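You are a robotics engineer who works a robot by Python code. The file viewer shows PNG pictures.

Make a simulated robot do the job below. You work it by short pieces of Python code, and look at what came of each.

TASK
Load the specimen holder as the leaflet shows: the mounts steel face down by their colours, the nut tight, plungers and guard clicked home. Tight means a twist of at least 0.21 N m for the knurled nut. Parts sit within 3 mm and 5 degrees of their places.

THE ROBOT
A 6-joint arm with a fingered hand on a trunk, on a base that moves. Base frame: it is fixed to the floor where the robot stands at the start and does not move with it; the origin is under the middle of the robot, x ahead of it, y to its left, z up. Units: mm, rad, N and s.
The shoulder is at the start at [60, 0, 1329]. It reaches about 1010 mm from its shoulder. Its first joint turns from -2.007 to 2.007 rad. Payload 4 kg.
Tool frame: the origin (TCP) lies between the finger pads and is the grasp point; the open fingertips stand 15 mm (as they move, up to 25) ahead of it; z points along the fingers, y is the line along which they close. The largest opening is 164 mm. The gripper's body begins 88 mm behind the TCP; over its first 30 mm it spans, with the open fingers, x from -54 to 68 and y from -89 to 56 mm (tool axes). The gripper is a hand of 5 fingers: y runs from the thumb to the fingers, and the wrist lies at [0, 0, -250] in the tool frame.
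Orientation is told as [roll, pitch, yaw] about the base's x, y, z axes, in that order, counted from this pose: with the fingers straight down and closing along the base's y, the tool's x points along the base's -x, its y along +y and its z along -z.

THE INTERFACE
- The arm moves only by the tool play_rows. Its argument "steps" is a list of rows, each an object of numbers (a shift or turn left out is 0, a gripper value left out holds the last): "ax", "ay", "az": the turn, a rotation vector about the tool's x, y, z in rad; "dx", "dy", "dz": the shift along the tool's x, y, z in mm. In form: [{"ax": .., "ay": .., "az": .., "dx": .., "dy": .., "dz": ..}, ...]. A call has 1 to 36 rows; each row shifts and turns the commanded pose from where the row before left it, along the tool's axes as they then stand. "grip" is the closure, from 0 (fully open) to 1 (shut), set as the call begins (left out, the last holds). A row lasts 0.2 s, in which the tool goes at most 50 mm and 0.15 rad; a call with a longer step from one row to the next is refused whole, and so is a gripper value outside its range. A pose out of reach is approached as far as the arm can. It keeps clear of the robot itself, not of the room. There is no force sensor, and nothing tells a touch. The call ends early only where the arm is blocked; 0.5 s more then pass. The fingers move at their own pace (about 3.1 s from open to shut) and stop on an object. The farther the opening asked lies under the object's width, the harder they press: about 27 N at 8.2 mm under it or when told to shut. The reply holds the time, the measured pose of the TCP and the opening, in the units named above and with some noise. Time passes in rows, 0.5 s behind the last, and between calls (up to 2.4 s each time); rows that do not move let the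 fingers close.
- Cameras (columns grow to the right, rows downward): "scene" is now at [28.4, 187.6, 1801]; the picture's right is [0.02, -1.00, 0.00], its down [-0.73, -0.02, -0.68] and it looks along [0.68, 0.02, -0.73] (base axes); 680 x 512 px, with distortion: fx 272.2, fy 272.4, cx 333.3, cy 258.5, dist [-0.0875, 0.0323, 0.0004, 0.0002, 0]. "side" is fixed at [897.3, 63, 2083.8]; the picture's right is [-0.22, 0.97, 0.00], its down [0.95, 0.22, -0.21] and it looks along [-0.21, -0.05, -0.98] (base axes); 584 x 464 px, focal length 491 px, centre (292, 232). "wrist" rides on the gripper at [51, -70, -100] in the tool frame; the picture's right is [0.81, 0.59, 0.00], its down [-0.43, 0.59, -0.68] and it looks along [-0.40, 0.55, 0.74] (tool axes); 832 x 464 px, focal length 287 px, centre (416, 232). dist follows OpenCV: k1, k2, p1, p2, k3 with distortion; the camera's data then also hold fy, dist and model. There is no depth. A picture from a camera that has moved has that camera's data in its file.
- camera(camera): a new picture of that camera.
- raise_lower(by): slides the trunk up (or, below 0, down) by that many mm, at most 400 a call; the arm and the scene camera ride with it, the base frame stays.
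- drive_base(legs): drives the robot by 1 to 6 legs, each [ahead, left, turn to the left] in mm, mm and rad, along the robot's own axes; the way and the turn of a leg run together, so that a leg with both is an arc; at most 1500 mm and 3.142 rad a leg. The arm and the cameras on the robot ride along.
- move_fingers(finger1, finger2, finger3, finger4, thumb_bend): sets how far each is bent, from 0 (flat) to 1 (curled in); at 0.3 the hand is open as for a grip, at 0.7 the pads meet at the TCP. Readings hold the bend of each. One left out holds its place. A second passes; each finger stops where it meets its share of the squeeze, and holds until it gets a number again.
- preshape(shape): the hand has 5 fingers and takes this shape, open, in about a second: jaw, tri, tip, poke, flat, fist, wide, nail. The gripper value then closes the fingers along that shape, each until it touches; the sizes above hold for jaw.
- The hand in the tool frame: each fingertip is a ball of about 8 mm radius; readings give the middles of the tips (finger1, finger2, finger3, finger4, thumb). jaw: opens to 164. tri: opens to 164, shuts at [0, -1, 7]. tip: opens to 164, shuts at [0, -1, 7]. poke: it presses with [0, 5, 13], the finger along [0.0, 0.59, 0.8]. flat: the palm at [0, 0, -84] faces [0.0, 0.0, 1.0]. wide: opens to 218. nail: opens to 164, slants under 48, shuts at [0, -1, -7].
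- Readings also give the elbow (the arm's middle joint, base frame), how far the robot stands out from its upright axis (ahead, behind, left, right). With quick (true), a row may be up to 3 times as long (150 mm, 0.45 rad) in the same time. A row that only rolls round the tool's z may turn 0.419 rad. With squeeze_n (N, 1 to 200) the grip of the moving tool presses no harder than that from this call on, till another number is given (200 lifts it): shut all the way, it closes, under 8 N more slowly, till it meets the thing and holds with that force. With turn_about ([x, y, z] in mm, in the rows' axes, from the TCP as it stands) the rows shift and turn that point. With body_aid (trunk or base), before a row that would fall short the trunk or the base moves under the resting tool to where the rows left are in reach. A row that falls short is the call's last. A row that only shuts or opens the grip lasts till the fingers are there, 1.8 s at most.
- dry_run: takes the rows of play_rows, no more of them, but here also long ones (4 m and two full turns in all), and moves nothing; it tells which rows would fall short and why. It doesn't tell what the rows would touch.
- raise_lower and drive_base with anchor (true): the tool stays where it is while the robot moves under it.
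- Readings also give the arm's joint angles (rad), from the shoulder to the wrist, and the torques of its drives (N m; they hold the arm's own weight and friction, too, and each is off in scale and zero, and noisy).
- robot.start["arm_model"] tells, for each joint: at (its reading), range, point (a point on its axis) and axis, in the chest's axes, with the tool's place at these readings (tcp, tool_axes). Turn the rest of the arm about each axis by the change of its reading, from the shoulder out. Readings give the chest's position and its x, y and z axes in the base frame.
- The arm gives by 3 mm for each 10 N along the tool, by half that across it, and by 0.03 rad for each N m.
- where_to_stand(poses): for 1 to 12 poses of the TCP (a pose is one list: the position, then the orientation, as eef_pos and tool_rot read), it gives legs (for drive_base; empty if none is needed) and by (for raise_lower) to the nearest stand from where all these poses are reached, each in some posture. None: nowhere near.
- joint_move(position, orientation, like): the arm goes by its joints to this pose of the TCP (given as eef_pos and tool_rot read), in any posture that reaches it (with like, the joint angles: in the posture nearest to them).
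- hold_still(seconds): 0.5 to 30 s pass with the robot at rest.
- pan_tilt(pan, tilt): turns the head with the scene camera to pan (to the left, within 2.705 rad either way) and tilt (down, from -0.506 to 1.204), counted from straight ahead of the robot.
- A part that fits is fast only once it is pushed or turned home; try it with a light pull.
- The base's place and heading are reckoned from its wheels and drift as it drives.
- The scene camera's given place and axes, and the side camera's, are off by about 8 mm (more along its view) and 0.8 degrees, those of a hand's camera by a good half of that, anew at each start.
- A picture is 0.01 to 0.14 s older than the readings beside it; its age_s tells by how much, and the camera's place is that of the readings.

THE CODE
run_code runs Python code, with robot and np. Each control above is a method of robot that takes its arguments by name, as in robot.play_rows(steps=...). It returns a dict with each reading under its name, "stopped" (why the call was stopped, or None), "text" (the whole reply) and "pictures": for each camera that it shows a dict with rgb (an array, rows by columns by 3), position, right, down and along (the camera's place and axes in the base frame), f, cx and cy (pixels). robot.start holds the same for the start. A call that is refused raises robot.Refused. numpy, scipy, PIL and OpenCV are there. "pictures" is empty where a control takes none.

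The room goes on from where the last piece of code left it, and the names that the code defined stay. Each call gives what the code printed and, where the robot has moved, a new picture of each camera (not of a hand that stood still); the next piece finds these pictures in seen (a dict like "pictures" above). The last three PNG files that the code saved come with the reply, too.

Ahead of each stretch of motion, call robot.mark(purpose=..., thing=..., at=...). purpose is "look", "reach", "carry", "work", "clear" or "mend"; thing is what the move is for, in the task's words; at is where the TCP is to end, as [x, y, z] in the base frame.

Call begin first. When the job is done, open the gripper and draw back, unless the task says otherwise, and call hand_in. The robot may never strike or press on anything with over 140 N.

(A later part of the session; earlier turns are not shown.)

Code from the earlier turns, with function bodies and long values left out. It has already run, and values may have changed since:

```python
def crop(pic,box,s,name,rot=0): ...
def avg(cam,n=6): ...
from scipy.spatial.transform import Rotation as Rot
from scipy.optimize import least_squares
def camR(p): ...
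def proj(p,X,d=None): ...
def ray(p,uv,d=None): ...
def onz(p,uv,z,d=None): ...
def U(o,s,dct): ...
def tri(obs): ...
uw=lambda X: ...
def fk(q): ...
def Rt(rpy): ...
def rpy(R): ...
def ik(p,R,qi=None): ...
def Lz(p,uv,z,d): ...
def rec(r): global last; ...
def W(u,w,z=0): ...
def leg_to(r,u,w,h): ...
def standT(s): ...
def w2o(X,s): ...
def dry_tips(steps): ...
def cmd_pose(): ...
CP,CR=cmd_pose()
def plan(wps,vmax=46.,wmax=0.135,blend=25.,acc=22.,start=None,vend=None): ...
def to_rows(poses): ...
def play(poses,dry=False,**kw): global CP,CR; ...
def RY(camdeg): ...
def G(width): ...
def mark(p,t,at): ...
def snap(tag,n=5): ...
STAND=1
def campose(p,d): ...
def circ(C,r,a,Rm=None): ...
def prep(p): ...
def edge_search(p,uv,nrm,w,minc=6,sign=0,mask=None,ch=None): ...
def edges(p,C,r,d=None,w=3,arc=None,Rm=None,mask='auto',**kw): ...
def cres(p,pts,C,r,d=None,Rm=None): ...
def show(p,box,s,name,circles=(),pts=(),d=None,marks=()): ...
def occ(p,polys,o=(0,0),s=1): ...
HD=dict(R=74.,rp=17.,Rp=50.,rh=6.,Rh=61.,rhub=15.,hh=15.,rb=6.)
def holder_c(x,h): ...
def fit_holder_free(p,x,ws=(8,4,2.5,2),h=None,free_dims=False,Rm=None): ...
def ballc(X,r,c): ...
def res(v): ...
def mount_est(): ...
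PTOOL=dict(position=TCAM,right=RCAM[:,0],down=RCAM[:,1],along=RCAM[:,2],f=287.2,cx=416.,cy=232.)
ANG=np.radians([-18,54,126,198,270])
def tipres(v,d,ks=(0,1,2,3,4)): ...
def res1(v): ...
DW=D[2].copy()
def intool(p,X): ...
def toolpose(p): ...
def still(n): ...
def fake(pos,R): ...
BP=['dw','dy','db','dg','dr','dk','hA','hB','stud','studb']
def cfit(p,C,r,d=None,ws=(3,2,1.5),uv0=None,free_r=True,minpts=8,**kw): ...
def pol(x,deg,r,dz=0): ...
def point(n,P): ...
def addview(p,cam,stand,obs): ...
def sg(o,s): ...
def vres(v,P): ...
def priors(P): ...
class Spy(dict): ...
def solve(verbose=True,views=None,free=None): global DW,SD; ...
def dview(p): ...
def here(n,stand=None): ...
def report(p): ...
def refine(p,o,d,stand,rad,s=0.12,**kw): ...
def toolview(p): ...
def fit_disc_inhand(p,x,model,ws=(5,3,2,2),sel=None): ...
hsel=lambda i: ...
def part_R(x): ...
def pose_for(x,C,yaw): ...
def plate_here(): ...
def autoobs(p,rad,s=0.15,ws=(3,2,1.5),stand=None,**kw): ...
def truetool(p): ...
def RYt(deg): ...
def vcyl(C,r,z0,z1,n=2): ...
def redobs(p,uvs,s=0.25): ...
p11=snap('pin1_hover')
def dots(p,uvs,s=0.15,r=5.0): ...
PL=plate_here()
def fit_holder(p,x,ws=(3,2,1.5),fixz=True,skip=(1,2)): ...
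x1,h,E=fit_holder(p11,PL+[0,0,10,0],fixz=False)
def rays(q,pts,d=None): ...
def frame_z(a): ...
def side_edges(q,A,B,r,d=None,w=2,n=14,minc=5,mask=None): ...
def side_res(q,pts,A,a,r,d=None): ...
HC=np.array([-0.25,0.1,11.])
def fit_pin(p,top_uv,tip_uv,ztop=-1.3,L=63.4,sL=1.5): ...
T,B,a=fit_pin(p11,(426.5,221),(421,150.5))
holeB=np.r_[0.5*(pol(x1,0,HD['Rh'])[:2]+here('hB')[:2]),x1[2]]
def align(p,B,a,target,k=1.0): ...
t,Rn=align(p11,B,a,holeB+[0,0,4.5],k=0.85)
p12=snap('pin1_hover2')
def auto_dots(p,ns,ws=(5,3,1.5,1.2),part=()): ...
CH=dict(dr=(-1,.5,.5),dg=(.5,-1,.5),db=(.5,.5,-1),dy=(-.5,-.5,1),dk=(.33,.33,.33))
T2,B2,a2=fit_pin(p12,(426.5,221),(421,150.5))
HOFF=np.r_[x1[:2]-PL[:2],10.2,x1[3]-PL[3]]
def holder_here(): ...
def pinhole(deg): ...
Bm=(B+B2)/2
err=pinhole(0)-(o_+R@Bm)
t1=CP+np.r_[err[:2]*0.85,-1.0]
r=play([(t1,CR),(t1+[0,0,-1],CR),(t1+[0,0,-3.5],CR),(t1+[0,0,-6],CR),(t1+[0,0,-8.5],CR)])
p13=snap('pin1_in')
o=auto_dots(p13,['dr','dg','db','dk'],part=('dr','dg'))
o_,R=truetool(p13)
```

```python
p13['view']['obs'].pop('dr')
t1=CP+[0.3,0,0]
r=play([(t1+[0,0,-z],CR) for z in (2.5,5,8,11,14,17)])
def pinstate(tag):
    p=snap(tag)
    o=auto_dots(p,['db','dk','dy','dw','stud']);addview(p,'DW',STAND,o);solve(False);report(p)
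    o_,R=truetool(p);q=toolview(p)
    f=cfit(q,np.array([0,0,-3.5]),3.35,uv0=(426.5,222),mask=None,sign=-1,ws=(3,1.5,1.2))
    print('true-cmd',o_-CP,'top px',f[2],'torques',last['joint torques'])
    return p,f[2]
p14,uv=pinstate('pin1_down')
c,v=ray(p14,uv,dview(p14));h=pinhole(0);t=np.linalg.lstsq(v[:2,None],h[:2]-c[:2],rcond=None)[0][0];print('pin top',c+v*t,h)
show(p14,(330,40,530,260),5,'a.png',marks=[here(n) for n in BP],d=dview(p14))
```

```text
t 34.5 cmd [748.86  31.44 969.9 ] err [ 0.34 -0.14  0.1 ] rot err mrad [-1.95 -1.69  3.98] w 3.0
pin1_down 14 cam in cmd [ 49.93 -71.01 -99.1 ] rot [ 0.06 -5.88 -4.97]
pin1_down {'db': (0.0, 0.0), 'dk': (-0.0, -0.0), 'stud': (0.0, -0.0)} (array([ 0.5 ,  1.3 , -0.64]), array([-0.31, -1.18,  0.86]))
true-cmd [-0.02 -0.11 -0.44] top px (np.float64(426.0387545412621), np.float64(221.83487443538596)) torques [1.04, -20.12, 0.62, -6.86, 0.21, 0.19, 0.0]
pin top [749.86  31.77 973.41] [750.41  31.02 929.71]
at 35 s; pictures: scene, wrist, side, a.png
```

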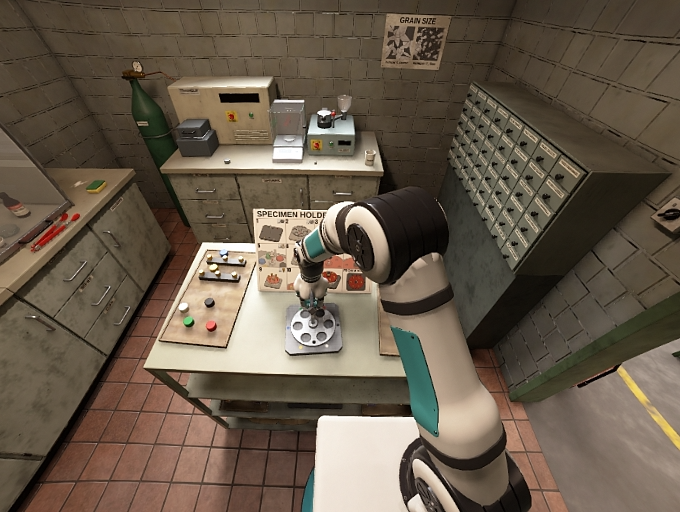

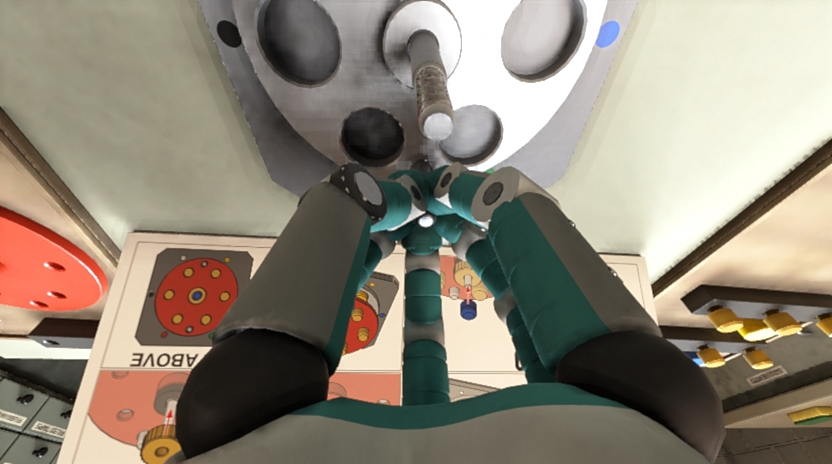

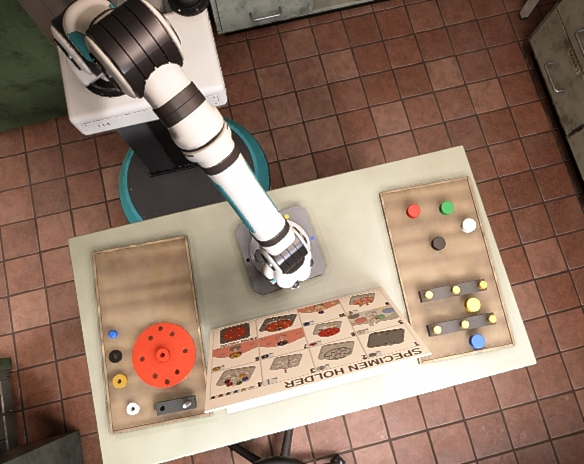

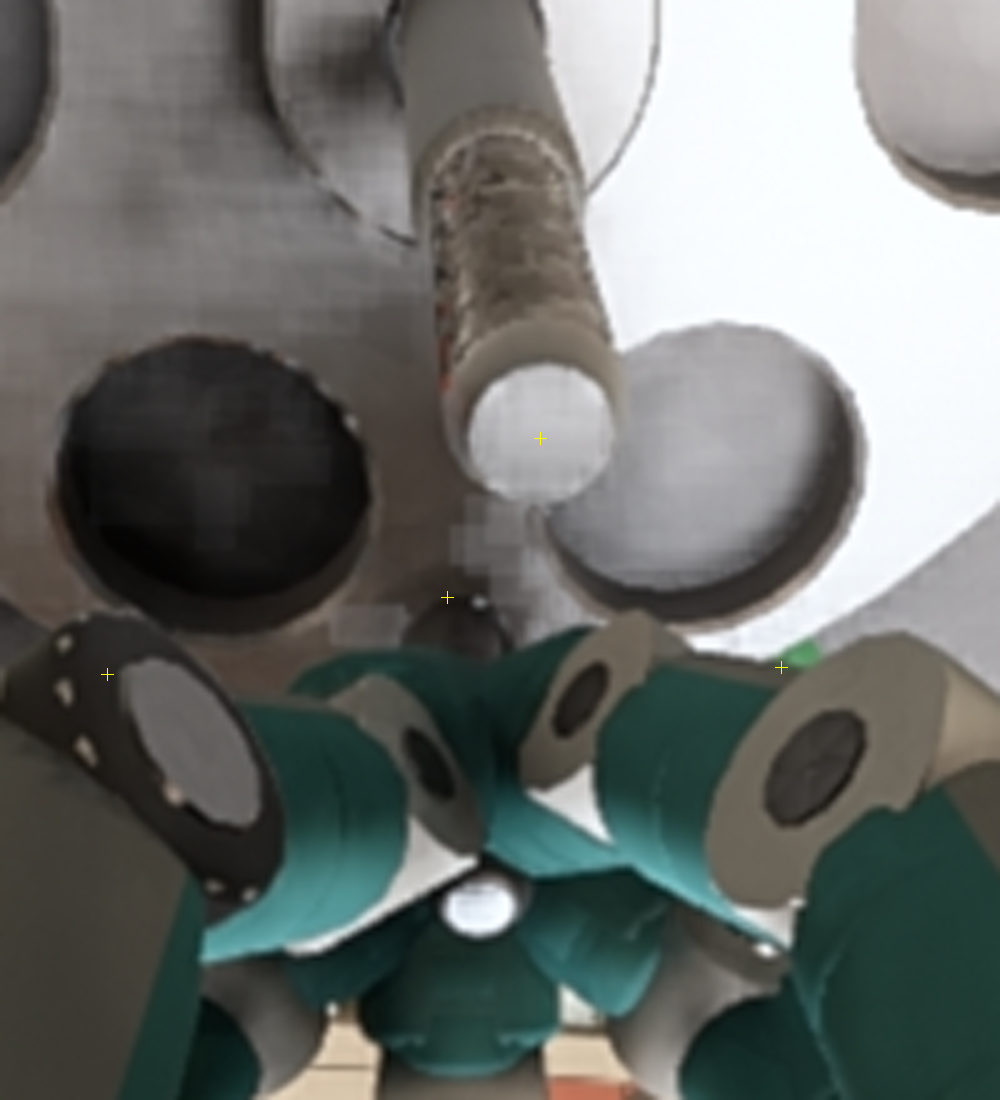

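```python
print(last['fingertips'])
r=play([(CP+[0,0,-z],CR) for z in (1.5,3)]);print(r['fingertips'])
p15,uv=pinstate('pin1_pressed')
def pintop(p,uv,deg):
    c,v=ray(p,uv,dview(p));h=pinhole(deg);t=np.linalg.lstsq(v[:2,None],h[:2]-c[:2],rcond=None)[0][0];print('pin top',c+v*t,h)
pintop(p15,uv,0)
show(p15,(330,40,530,260),5,'a.png',marks=[here(n) for n in BP],d=dview(p15))
```

```text
[[5.7, -1.0, 4.7], [2.5, 6.0, 5.7], [-5.1, 4.6, 5.5], [-7.0, -2.4, 5.0], [-0.4, -6.1, 6.1]]
t 35.1 cmd [748.86  31.44 966.9 ] err [ 0.44 -0.14  2.8 ] rot err mrad [-1.4  -2.99  2.97] w 3.0
[[5.7, -1.0, 4.7], [2.5, 6.0, 5.7], [-5.4, 5.4, 5.4], [-7.0, -2.4, 5.0], [-0.4, -6.1, 6.1]]
pin1_pressed 15 cam in cmd [  49.96  -71.14 -101.6 ] rot [-1.9  -6.45 -4.82]
pin1_pressed {'db': (0.0, 0.0), 'dk': (-0.0, -0.0), 'stud': (0.0, 0.0)} (array([ 0.52,  1.27, -0.62]), array([-0.19, -0.78,  0.75]))
true-cmd [-0.04 -0.12  2.18] top px (np.float64(426.2295800920458), np.float64(222.1170047363613)) torques [0.47, -15.79, 0.82, -5.28, 0.1, 0.06, 0.07]
pin top [749.76  31.81 973.01] [750.38  30.97 929.32]
at 35 s; pictures: scene, wrist, side, a.png
```

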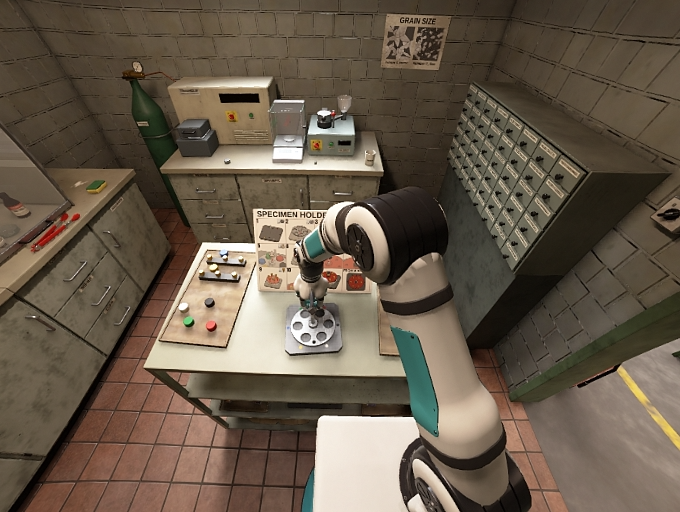

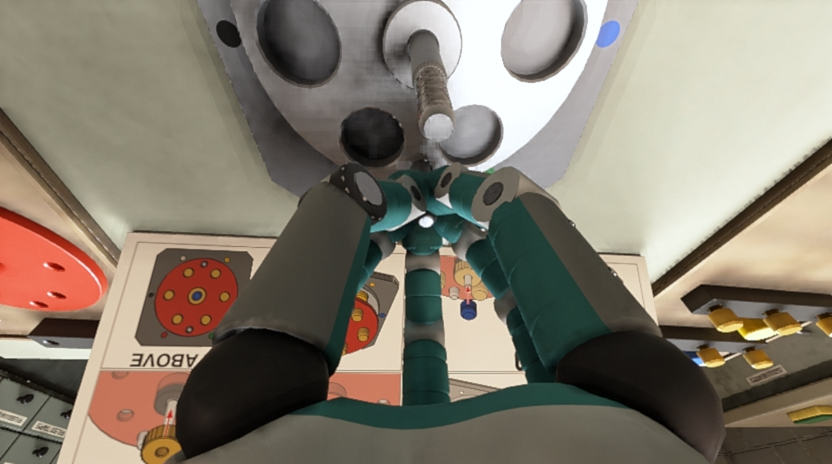

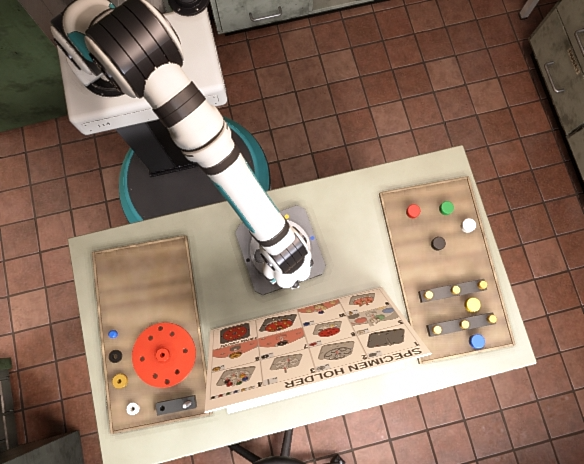

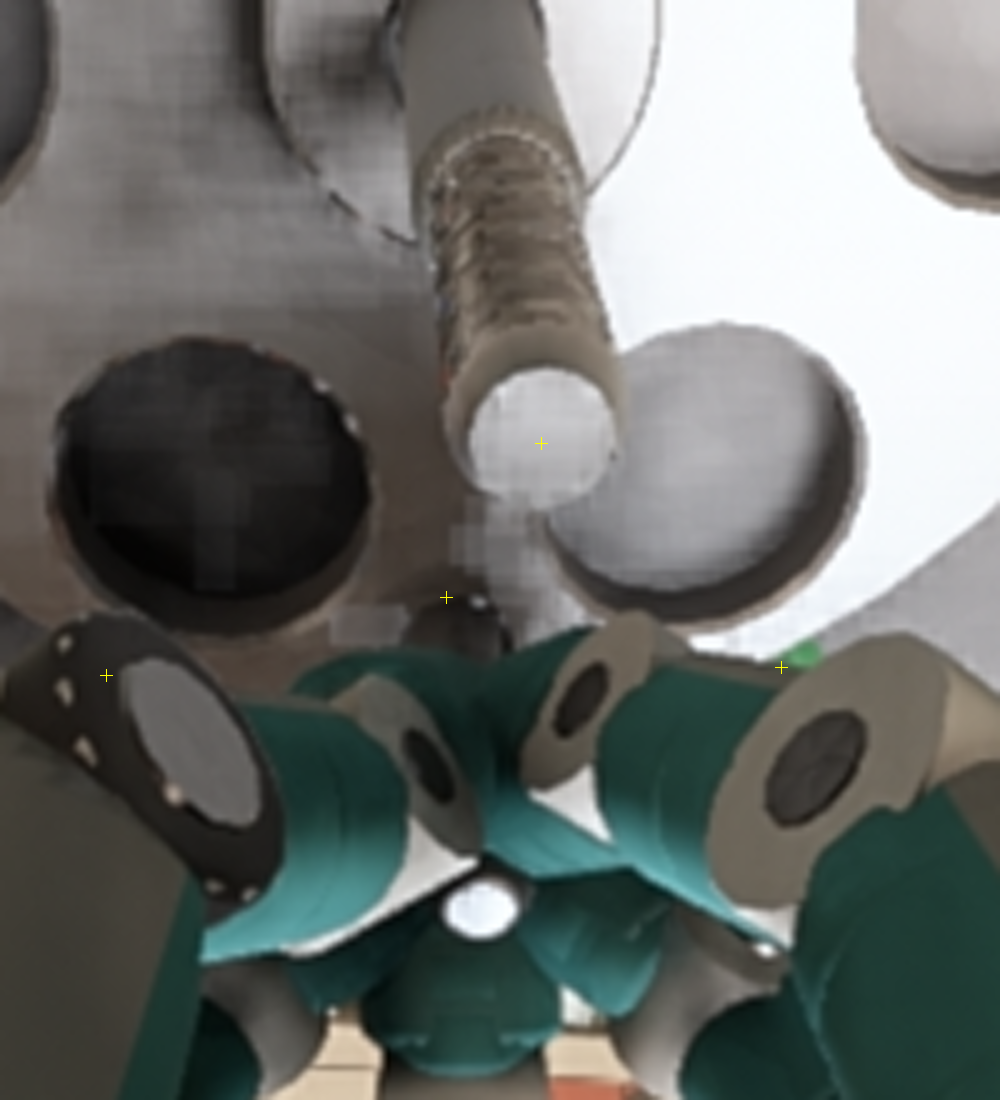

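```python
mark('clear','guide pin',np.r_[CP[:2],1015])
r=play([(CP+[0,0,2],CR),(CP+[0,0,3],CR),(CP+[0,0,3],CR)],grip=G(28))
pin=here('pin2');tgt=np.r_[pin[:2],pin[2]-0.3]
mark('reach','guide pin',tgt)
ps=plan([(np.r_[CP[:2],1030],RY(185),22),(W(690,-630,1030),RY(195),100),(tgt+[0,0,42],RY(195),18),(tgt,RY(195))],acc=18,vend=9)
print(np.array([uw(p[0]) for p in ps]))
r=play(ps)
p16=snap('pin2_at')
show(p16,(280,0,600,300),4,'a.png',marks=[here(n) for n in ['pin1','pin2','rh2','rp0','rp5','spc']])
```

```text
t 36.2 cmd [748.86  31.44 969.9 ] err [-1.06  0.16 -0.4 ] rot err mrad [-0.27 -0.21  2.97] w 21.3
[[ 682.25 -310.35  982.  ]
 [ 682.26 -310.5  1011.39]
 [ 683.07 -344.2  1030.  ]
 [ 684.14 -388.37 1030.  ]
 [ 685.21 -432.53 1030.  ]
 [ 686.28 -476.7  1030.  ]
 [ 687.35 -520.86 1030.  ]
 [ 692.2  -564.65 1029.8 ]
 [ 714.47 -601.99 1028.64]
 [ 754.96 -617.77 1026.48]
 [ 798.9  -615.61 1024.11]
 [ 842.63 -609.84 1021.74]
 [ 881.14 -604.75 1019.66]
 [ 909.81 -600.96 1013.66]
 [ 914.32 -600.37  993.15]
 [ 914.32 -600.37  980.18]
 [ 914.32 -600.37  975.86]]
t 40.2 cmd [1086.94 -122.42  975.86] err [ 1.56 -1.28 -2.06] rot err mrad [-0.77  1.19 -1.41] w 27.2
pin2_at 16 cam in cmd [ 49.62 -71.33 -97.74] rot [ 0.84 -3.45  0.22]
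at 40 s; pictures: scene, wrist, side, a.png
```

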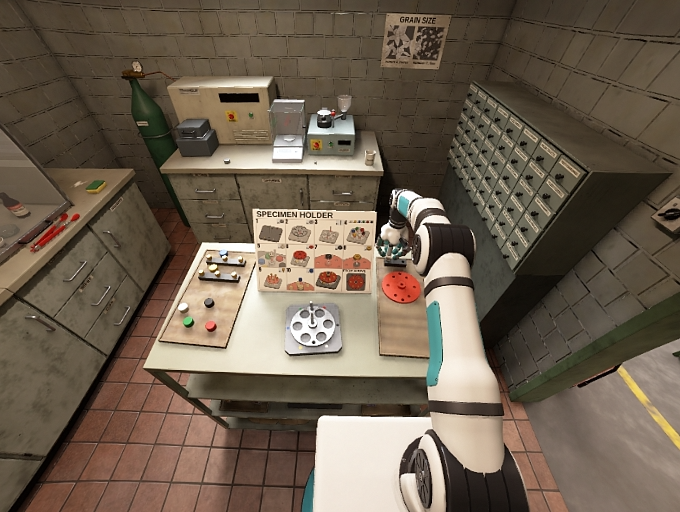

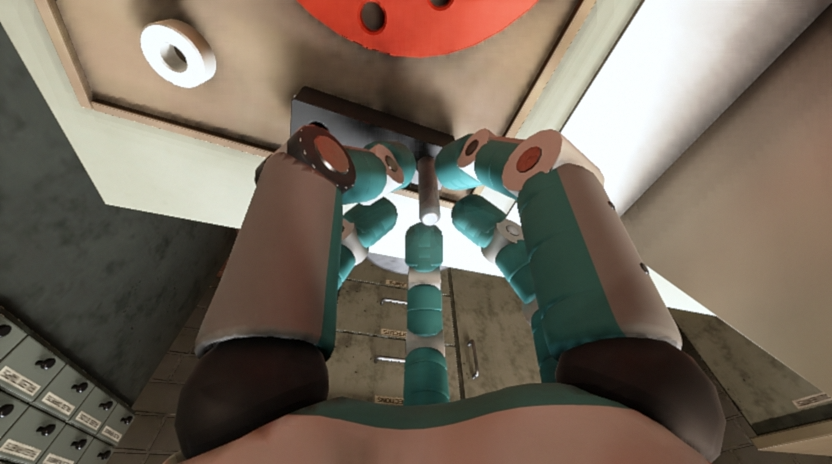

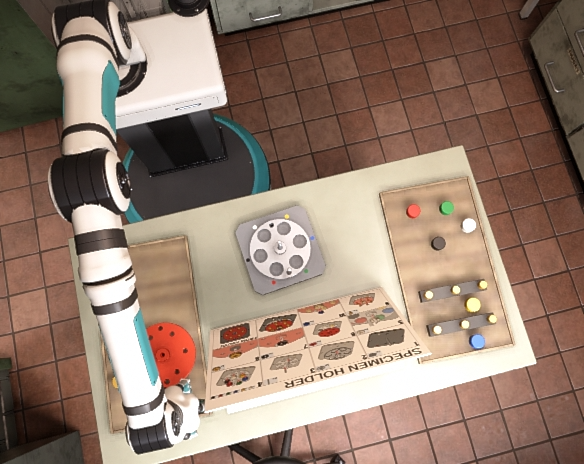

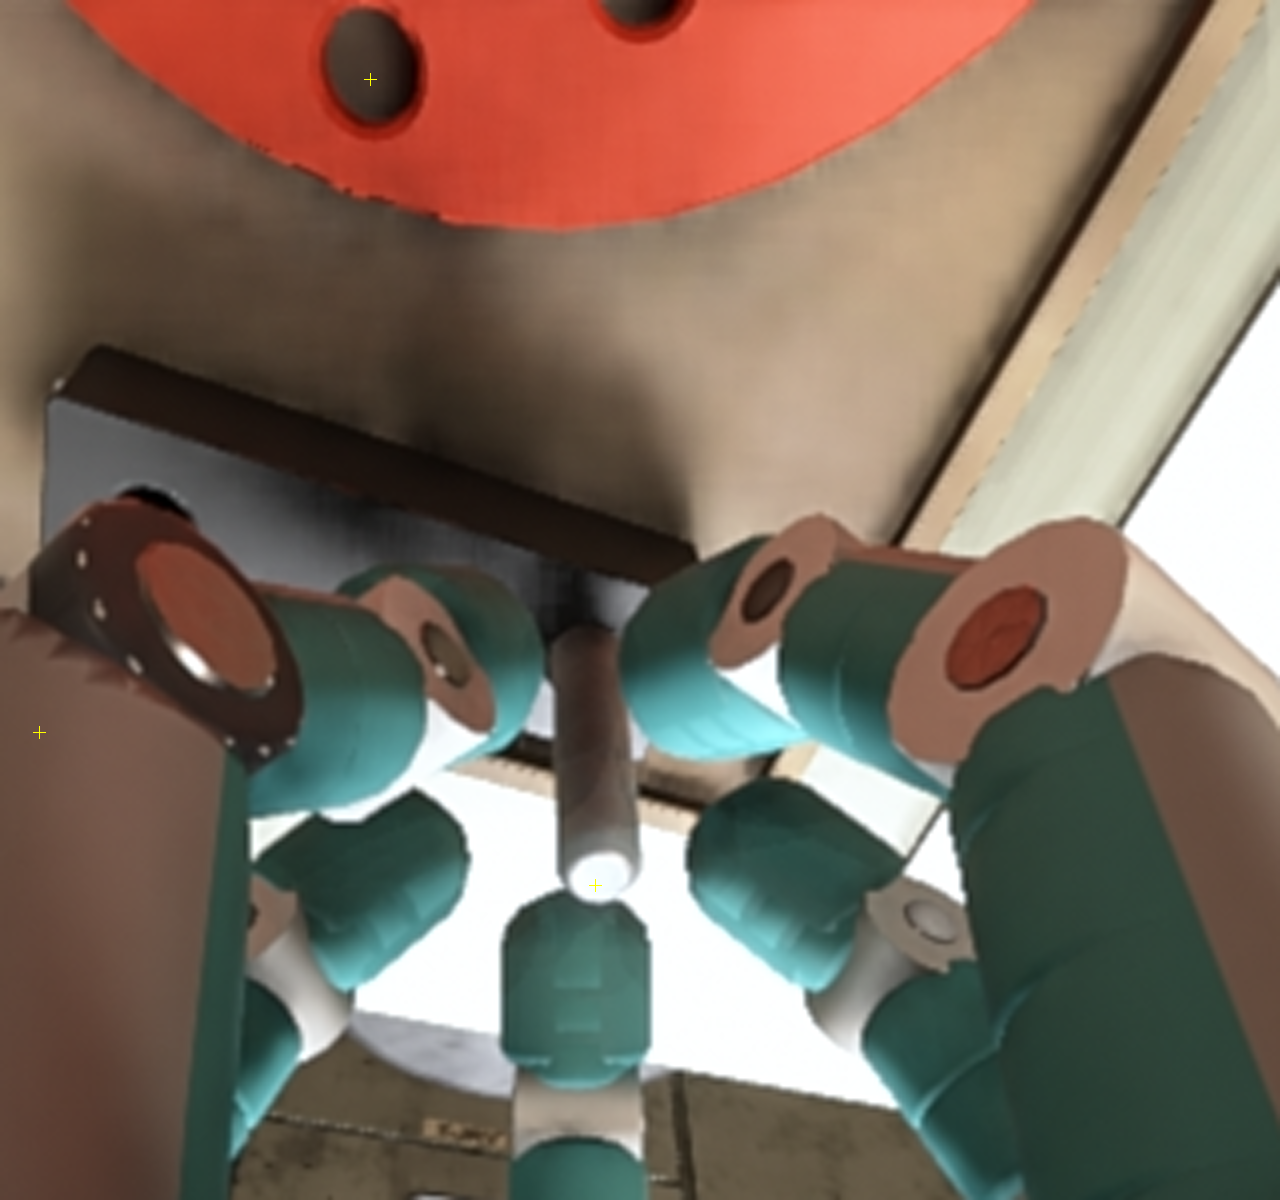

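```python
o=redobs(p16,{'rh2':(373,17.5)},s=0.5)
f=cfit(p16,here('spc'),5.5,uv0=(174,58),mask=None,sign=1);o['spc']=(*f[2],0.3);print(f[1],f[4])
f=cfit(p16,here('pin2'),3.35,uv0=(430,219),mask=None,sign=-1,ws=(1.5,1.2),arc=(0,120));o['pin2']=(*f[2],0.3)
addview(p16,'DW',1,o);solve(False);report(p16)
o_,R=truetool(p16);e=R.T@(here('pin2')-o_);print(o_-CP,here('pin2'),'pin in tool',e)
print('base in tool',R.T@(onz(p16,(426.3,165),930.3,dview(p16))-o_))
show(p16,(395,135,465,240),10,'a.png',vcyl(here('pin2'),5,930.3,here('pin2')[2]-1.6,3),d=dview(p16))
```

```text
5.475208199021676 0.3649269995055886
pin2_at {'rh2': (0.0, -0.2), 'spc': (0.0, 0.1), 'pin2': (-0.0, 0.0)} (array([0.04, 0.43, 0.3 ]), array([-0.26,  0.57, -0.2 ]))
[ 0.42 -1.05 -3.26] [1086.08 -122.37  976.46] pin in tool [ 1.47  0.8  -3.86]
base in tool [ 1.48  0.08 42.3 ]
at 40 s; pictures: a.png
```

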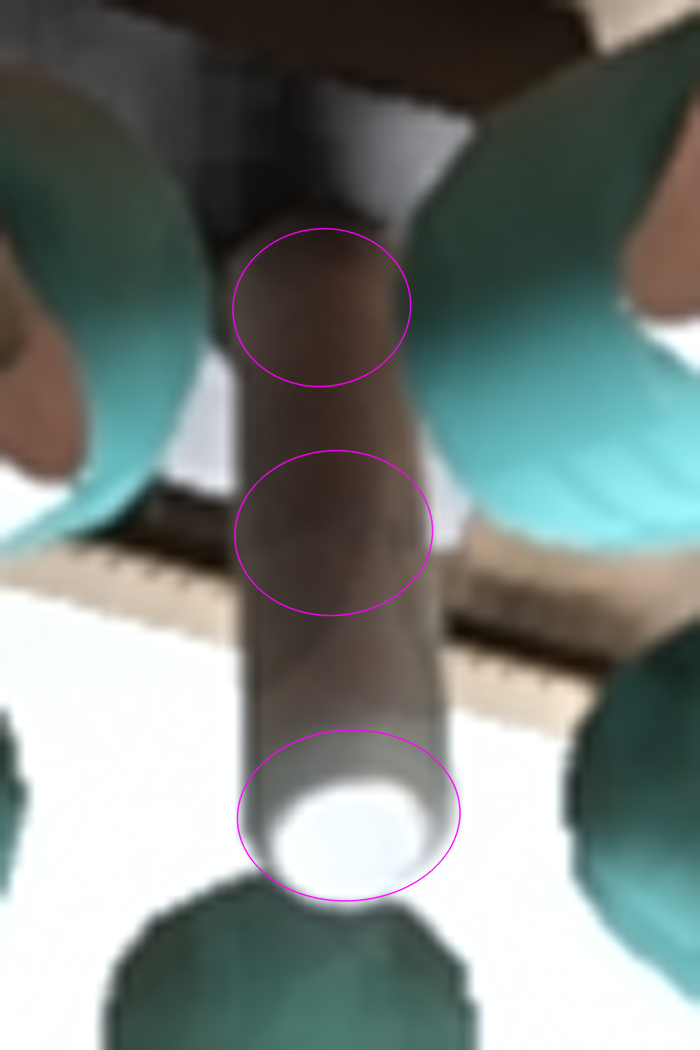

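```python
t=CP+CR@np.array([1.7,0.4,0])+[0,0,1.0]
r=play([(t,CR)]*5,grip=1.0);print(r['fingertips'])
p17=snap('pin2_gripped')
hA=pinhole(180);tgt=np.r_[hA[:2],hA[2]+61+7]
mark('carry','guide pin',np.r_[hA[:2],970])
up=plan([(CP+[0,0,26],CR)],vmax=12,acc=6,vend=30)
ps=up+plan([(up[-1][0]+[0,0,22],CR,20),(W(680,-620,1026),RY(195),110),(tgt+W(0,-60,14),RY(185),30),(tgt,RY(185))],start=up[-1],acc=20,vend=10)
print(np.array([uw(p[0]) for p in ps]))
if r['grip_width']<8:
    r=play(ps)
    p18=snap('pin2_hover');print(r['fingertips'])
    show(p18,(280,0,580,280),4,'a.png',marks=[here(n) for n in BP])
```

```text
t 42.1 cmd [1085.36 -121.67  976.86] err [ 1.64 -0.83 -2.16] rot err mrad [-0.77  1.19 -1.41] w 0.4
[[8.3, -1.5, 7.3], [6.5, 8.6, 6.7], [-6.6, 8.9, 6.5], [-8.5, -3.0, 7.7], [-0.3, -7.5, 7.1]]
pin2_gripped 17 cam in cmd [ 48.95 -69.8  -99.34] rot [ 0.91 -3.47  0.33]
[[ 913.25 -598.99  981.  ]
 [ 913.25 -598.99  991.04]
 [ 913.25 -598.99 1002.86]
 [ 913.04 -599.   1016.  ]
 [ 884.86 -601.54 1025.  ]
 [ 841.81 -605.42 1025.21]
 [ 798.75 -609.3  1025.42]
 [ 755.6  -610.43 1025.46]
 [ 713.49 -601.36 1024.89]
 [ 676.19 -579.96 1023.57]
 [ 646.98 -548.35 1021.64]
 [ 625.83 -510.77 1019.35]
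 [ 606.65 -472.1  1017.  ]
 [ 587.47 -433.43 1014.65]
 [ 569.5  -395.27 1011.99]
 [ 562.6  -363.61 1007.01]
 [ 562.16 -340.71 1001.81]
 [ 562.16 -326.99  998.61]
 [ 562.16 -322.41  997.54]]
t 46.9 cmd [647.18 -33.59 997.54] err [-2.08 -0.91  1.26] rot err mrad [-5.39  0.01  4.12] w 0.8
pin2_hover 18 cam in cmd [  49.89  -69.86 -101.46] rot [ 3.16 -4.38 -3.19]
[[8.3, -1.5, 7.3], [6.5, 8.6, 6.7], [-6.6, 8.9, 6.5], [-8.9, -2.2, 8.0], [-0.3, -7.2, 5.5]]
at 47 s; pictures: scene, wrist, side, a.png
```

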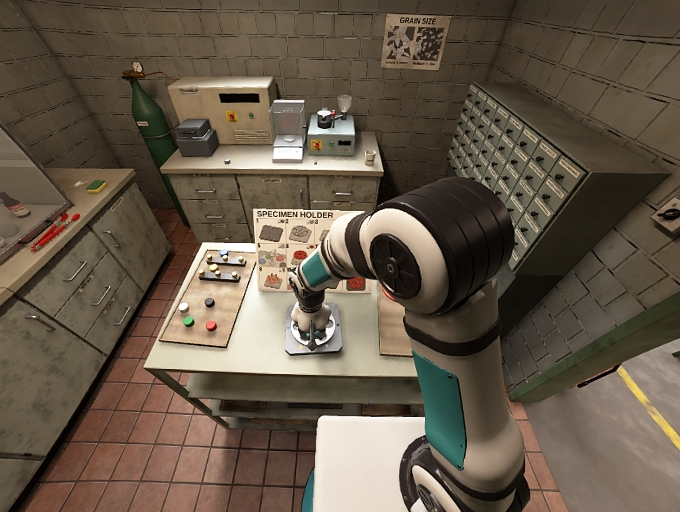

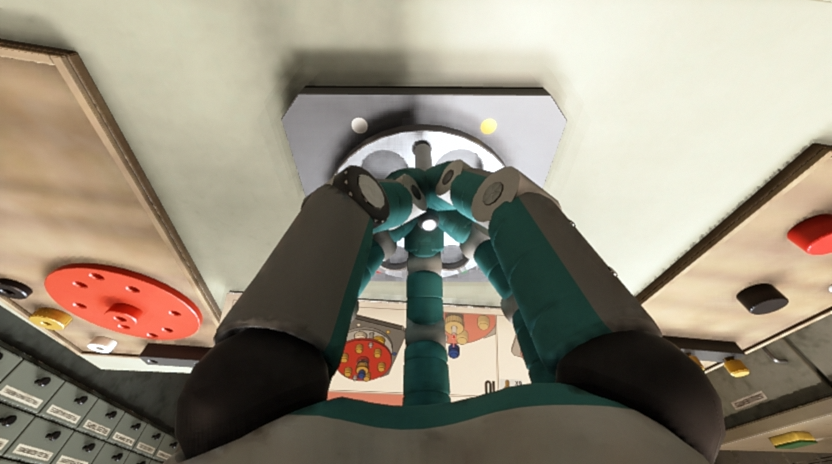

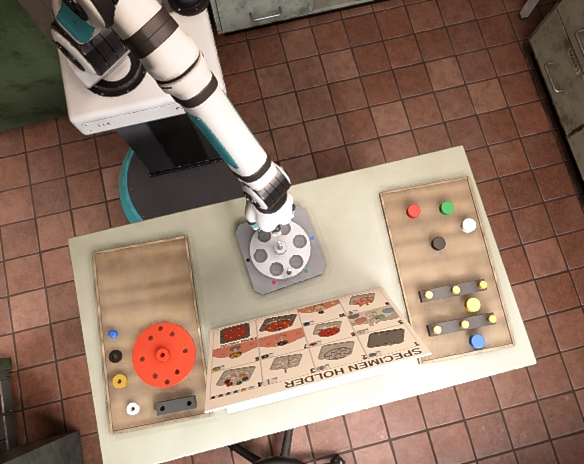

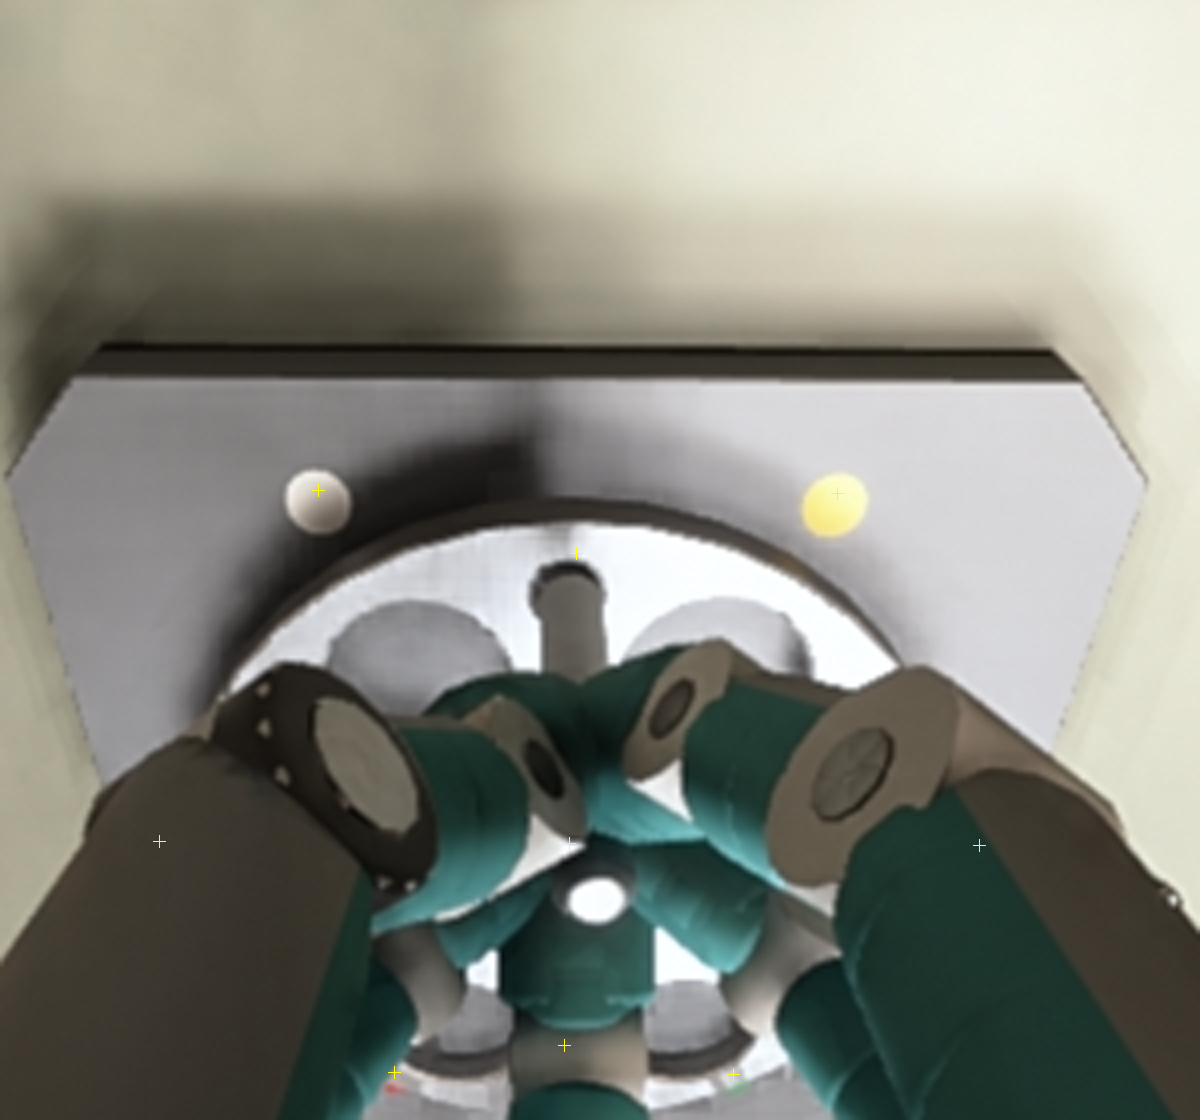

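```python
o=dots(p18,dict(dw=(359.5,125.5),dy=(488.7,126.3)));addview(p18,'DW',1,o);solve(False);report(p18)
T,B,a=fit_pin(p18,(429,225),(423.3,151),ztop=-4.0,L=64)
o_,R=truetool(p18);print('true-cmd',o_-CP,'tip',o_+R@B,'axis',R@a,'hole',pinhole(180))
def finger_pt(uv,k,t):
    c,V=rays(PTOOL,uv);e=np.array([np.cos(ANG[k]),np.sin(ANG[k]),0]);n=np.array([e[1],-e[0],0]);n*=np.sign(n@c)
    s=(t-n@c)/(n@V[0]);X=c+s*V[0];return round(float(X@e),1),round(float(X[2]),1)
for t in (9,11):
    print('shut: PIP',finger_pt((493,193),0,t),'DIP',finger_pt((448,177),0,t-1),'thumb PIP',finger_pt((371,191),4,t+1),'| 44: PIP',finger_pt((555,137),0,t),'DIP',finger_pt((490,129),0,t-1),'| open PIP',finger_pt((638,96),0,t))
```

```text
pin2_hover {'dw': (-0.0, 0.0), 'dy': (0.0, -0.0)} (array([ 0.15, -1.29, -0.73]), array([ 0.74,  0.33, -0.52]))
top [-0.24  2.58 -5.37] low [ 1.22 -3.7  57.34] len 63.03657607028235 tilt deg [ 1.32 -5.7 ] sd [0.49 0.76 1.85]
true-cmd [-1.41 -0.69 -0.15] tip [643.28 -37.54 940.08] axis [-0.06 -0.09 -0.99] hole [647.39 -33.49 929.71]
shut: PIP (40.2, -37.4) DIP (24.0, -7.5) thumb PIP (41.5, -38.7) | 44: PIP (59.9, -37.6) DIP (46.3, -6.2) | open PIP (74.3, -45.9)
shut: PIP (41.4, -40.4) DIP (25.9, -11.8) thumb PIP (43.1, -42.2) | 44: PIP (60.1, -40.6) DIP (47.1, -10.5) | open PIP (73.8, -48.5)
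at 47 s; pictures: b.png
```

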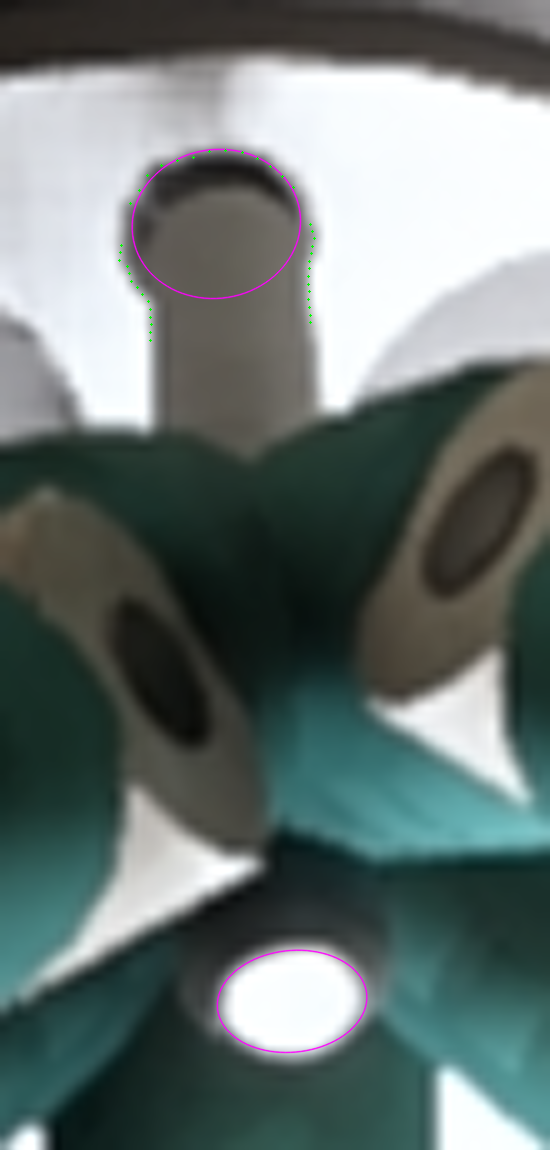

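```python
def fit_pin2(p,top_uv,tip_uv,ztop,L=64,sL=1.0):
    q=toolview(p)
    f=cfit(q,np.array([0,0,ztop]),3.35,uv0=top_uv,mask=None,sign=-1,ws=(1.5,1.2));tuv=np.array(f[2])
    def res(v):
        T,B=v[:3],v[3:];l=np.linalg.norm(B-T);a=(B-T)/l;G_=T+a*(HC[2]-T[2])/a[2]
        return np.r_[(proj(q,T,DW)[0]-tuv)/0.3,(proj(q,B,DW)[0]-tip_uv)/0.3,(l-L)/sL,(T[2]-ztop)/1.0,(G_-HC)[:2]/1.0]
    s=least_squares(res,np.r_[f[0],0,0,ztop+L]);T,B=s.x[:3],s.x[3:];a=(B-T)/np.linalg.norm(B-T)
    print('top',T,'low',B,'tilt deg',np.degrees(a[:2]))
    show(q,(400,125,455,240),10,'b.png',[(B,5,frame_z(a)),(T,3.35,frame_z(a))])
    return T,B,a
T,B,a=fit_pin2(p18,(429,225),(422.9,151.0),-4.5)
o_,R=truetool(p18);print('tip',o_+R@B,'axis',R@a,'hole',pinhole(180))
def align(p,B,a,target,k=1.0,yaw=0.,keep=1.0):
    o_,R=truetool(p);aw=R@a;dR=Rot.from_euler('z',np.radians(yaw)).as_matrix()@Rot.from_rotvec(k*np.cross(aw,[0,0,-1.])).as_matrix()
    Rn=dR@R;on=np.array(target)-Rn@B
    return on-keep*(o_-p['CP']),dR@p['CR']
t,Rn=align(p18,B,a,pinhole(180)+[0,0,5],k=0.85,yaw=-36,keep=0.6);print(t-CP)
r=play(plan([(t,Rn)],acc=25))
p19=snap('pin2_hover2')
o=auto_dots(p19,['dw','dy']);addview(p19,'DW',1,o);solve(False);report(p19)
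o_,R=truetool(p19);print('true-cmd',o_-CP,'tip',o_+R@B,'axis',R@a,'hole',pinhole(180))
show(p19,(320,60,540,240),6,'a.png',[(pinhole(180),6.4),(o_+R@B,5),(o_+R@T,3.35)],marks=[here(n) for n in BP],d=dview(p19))
```

```text
top [-0.18  2.49 -5.48] low [ 0.29 -1.07 58.25] tilt deg [ 0.42 -3.19]
tip [645.12 -35.46 939.16] axis [-0.03 -0.05 -1.  ] hole [647.39 -33.49 929.71]
[-0.39 -0.28 -4.52]
t 48.7 cmd [646.79 -33.88 993.03] err [ 0.71 -1.02  0.37] rot err mrad [-2.97 -0.43  0.55] w 0.8
pin2_hover2 19 cam in cmd [  49.79  -68.7  -101.54] rot [ 2.65 -6.01 -4.14]
pin2_hover2 {'dw': (0.0, -0.0), 'dy': (-0.0, -0.0)} (array([-0.46, -0.84,  0.41]), array([ 0.36, -0.1 , -0.3 ]))
true-cmd [ 0.76  0.03 -0.41] tip [649.09 -33.12 934.38] axis [-0.01 -0.01 -1.  ] hole [647.84 -33.19 930.21]
at 49 s; pictures: scene, wrist, side, b.png, a.png
```

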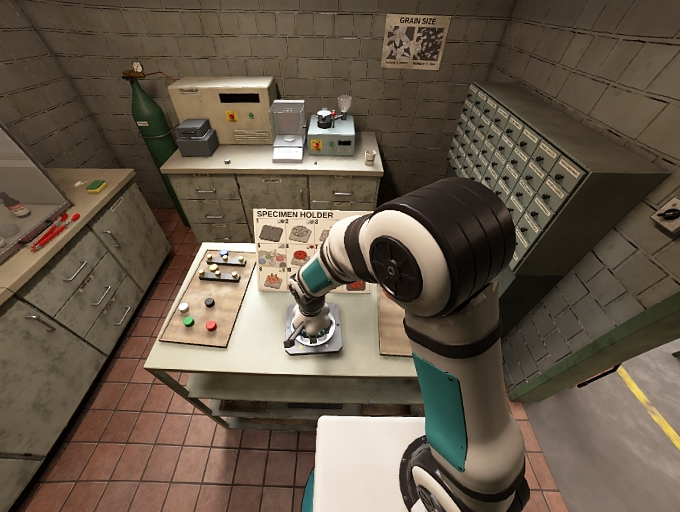

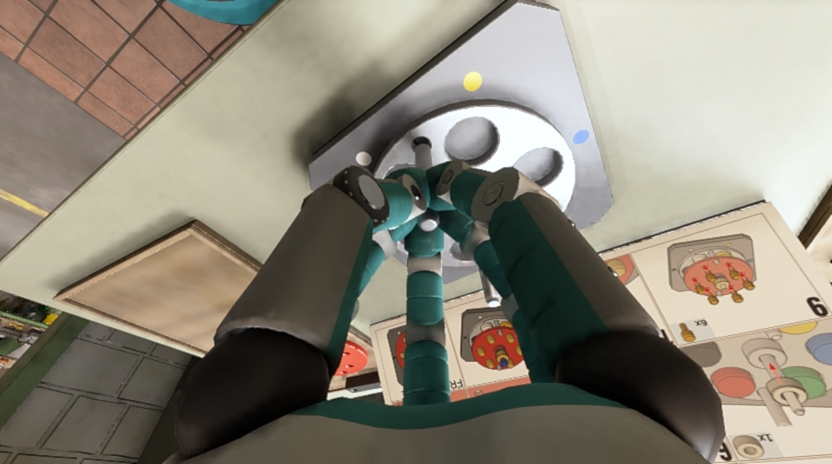

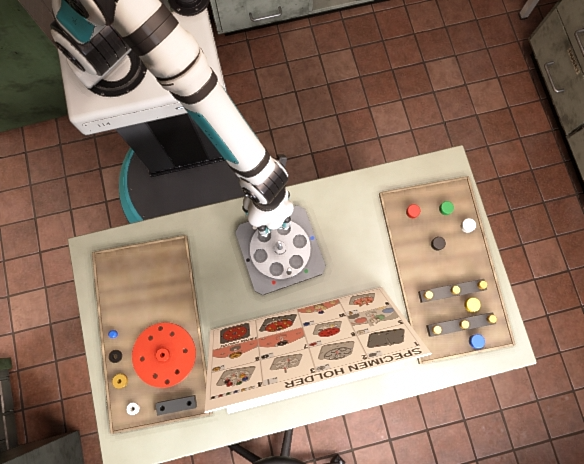

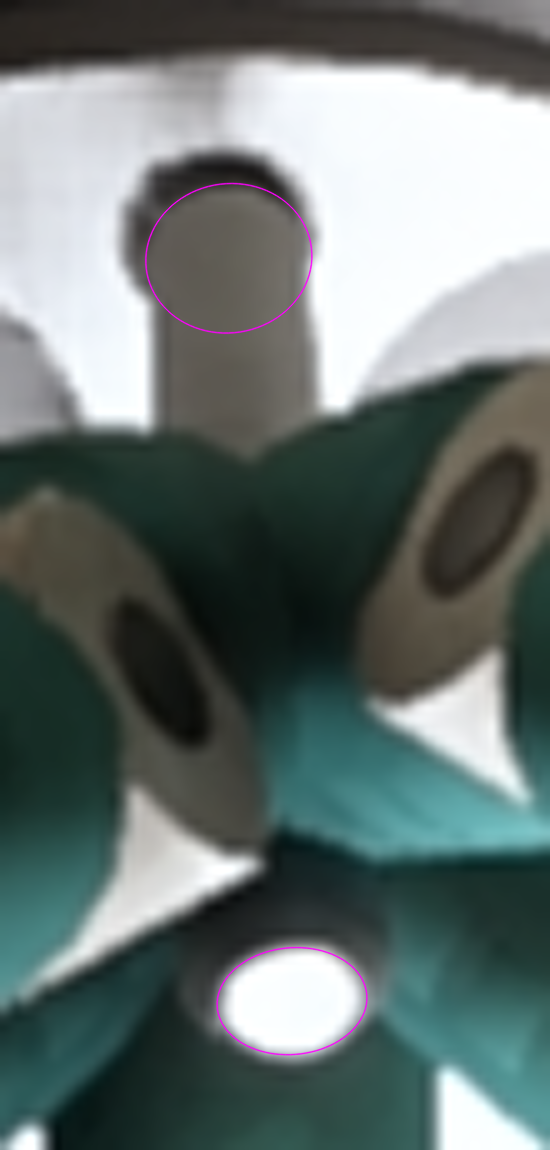

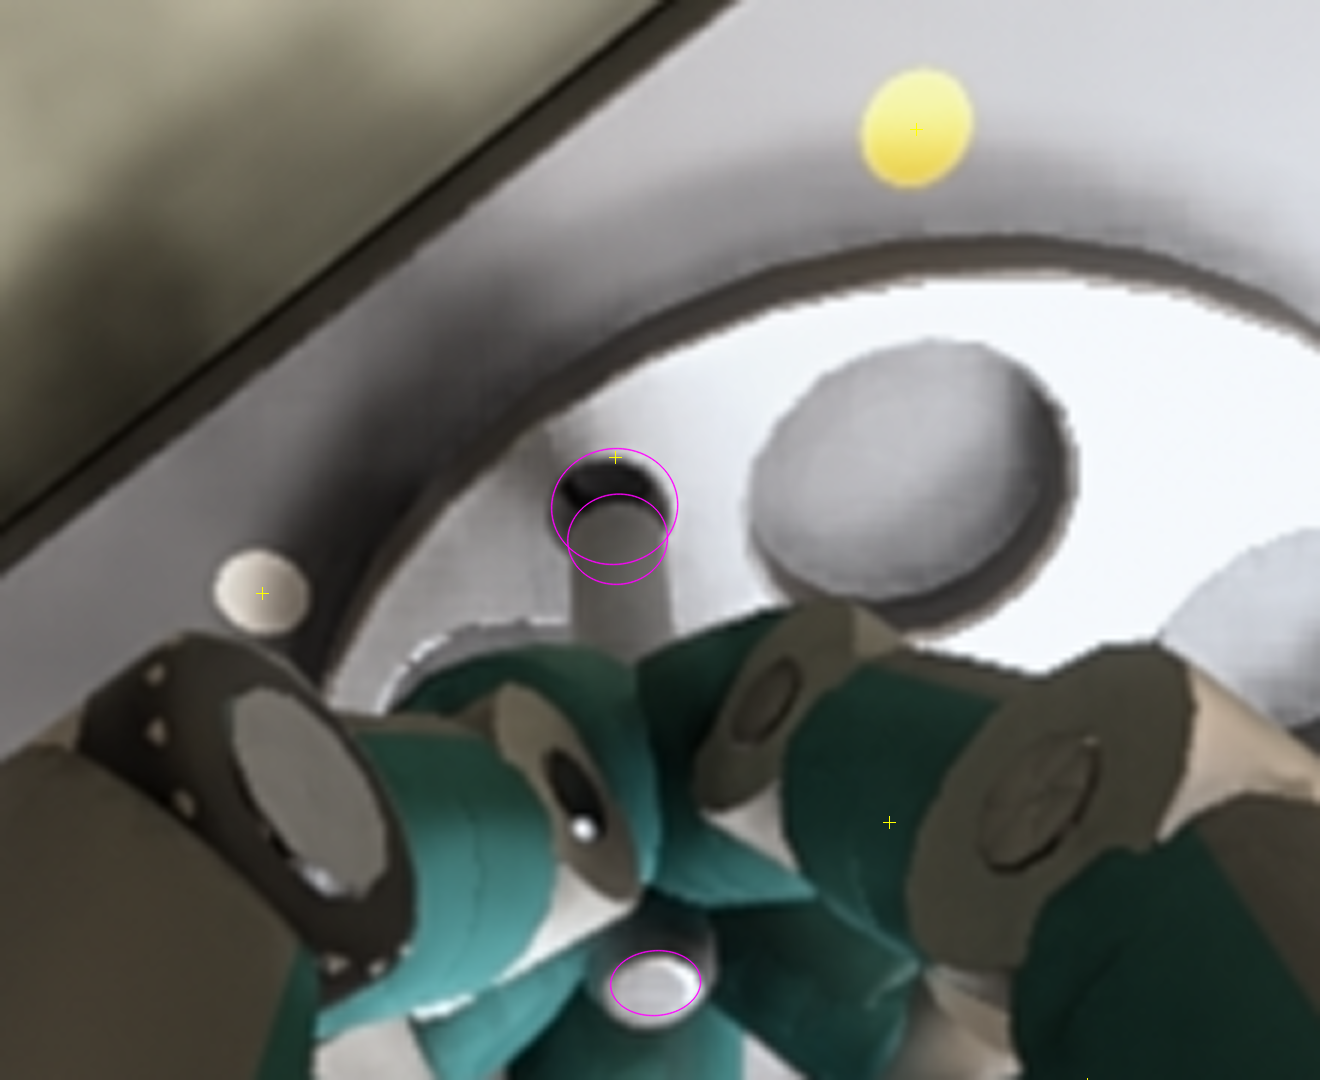

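```python
f=cfit(p19,here('db'),5.0,uv0=(581,137),mask=None,free_r=False);addview(p19,'DW',1,{'db':(*f[2],0.15)});solve(False)
o_,R=truetool(p19);err=pinhole(180)-(o_+R@B);print(err)
t1=CP+np.r_[err[:2]*0.85,-1.0]
tq0=np.array(last['joint torques'])
r=play([(t1+[0,0,-z],CR) for z in (0,1.5,4,6.5,9)]);print(tq0,r['joint torques'])
p20=snap('pin2_in',3)
f=cfit(toolview(p20),T,3.35,mask=None,sign=-1,ws=(3,1.5,1.2));print(f[2])
ok=abs(f[2][1]-225.1)<1.5 and r['eef_pos'][2]-CP[2]<2.2
if ok:
    z0=CP[2];zs=np.linspace(z0,966.0,7)[1:]
    r=play([(np.r_[CP[:2],z],CR) for z in zs]);print(r['joint torques'])
    p21=snap('pin2_down')
    o=auto_dots(p21,['dw','dy','db']);addview(p21,'DW',1,o);solve(False);report(p21)
    f=cfit(toolview(p21),T,3.35,mask=None,sign=-1,ws=(3,1.5,1.2));print(f[2]);pintop(p21,f[2],180)
    print('true-cmd',truetool(p21)[0]-CP)
```

```text
[-1.18 -0.08 -4.22]
t 50.2 cmd [645.79 -33.95 983.03] err [ 1.01  0.45 -1.93] rot err mrad [-4.35 -0.12  5.54] w 0.6
[  1.07 -16.75   1.2   -7.78   0.1    0.09   0.  ] [1.41, -16.46, 1.08, -7.19, -0.01, -0.15, 0.04]
pin2_in 20 cam in cmd [  50.42  -70.01 -100.6 ] rot [ 3.82 -6.13 -5.82]
(np.float64(428.9985937057959), np.float64(225.2170008129336))
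t 51.9 cmd [645.79 -33.95 966.  ] err [ 0.81 -0.35  0.8 ] rot err mrad [-0.21 -1.06  4.56] w 0.2
[2.19, -14.6, 0.79, -4.57, -0.13, 0.16, 0.0]
pin2_down 21 cam in cmd [  49.33  -68.91 -102.87] rot [ 2.37 -5.38 -4.82]
pin2_down {'dw': (4.4, 4.3), 'dy': (-0.0, -0.0), 'db': (0.0, 0.0)} (array([ 0.46, -0.07, -0.56]), array([ 0.01,  0.8 , -0.23]))
(np.float64(427.67630833843384), np.float64(225.3005414493713))
pin top [647.56 -33.01 975.21] [647.57 -33.5  930.34]
true-cmd [0.7  0.65 2.18]
at 52 s; pictures: scene, wrist, side
```

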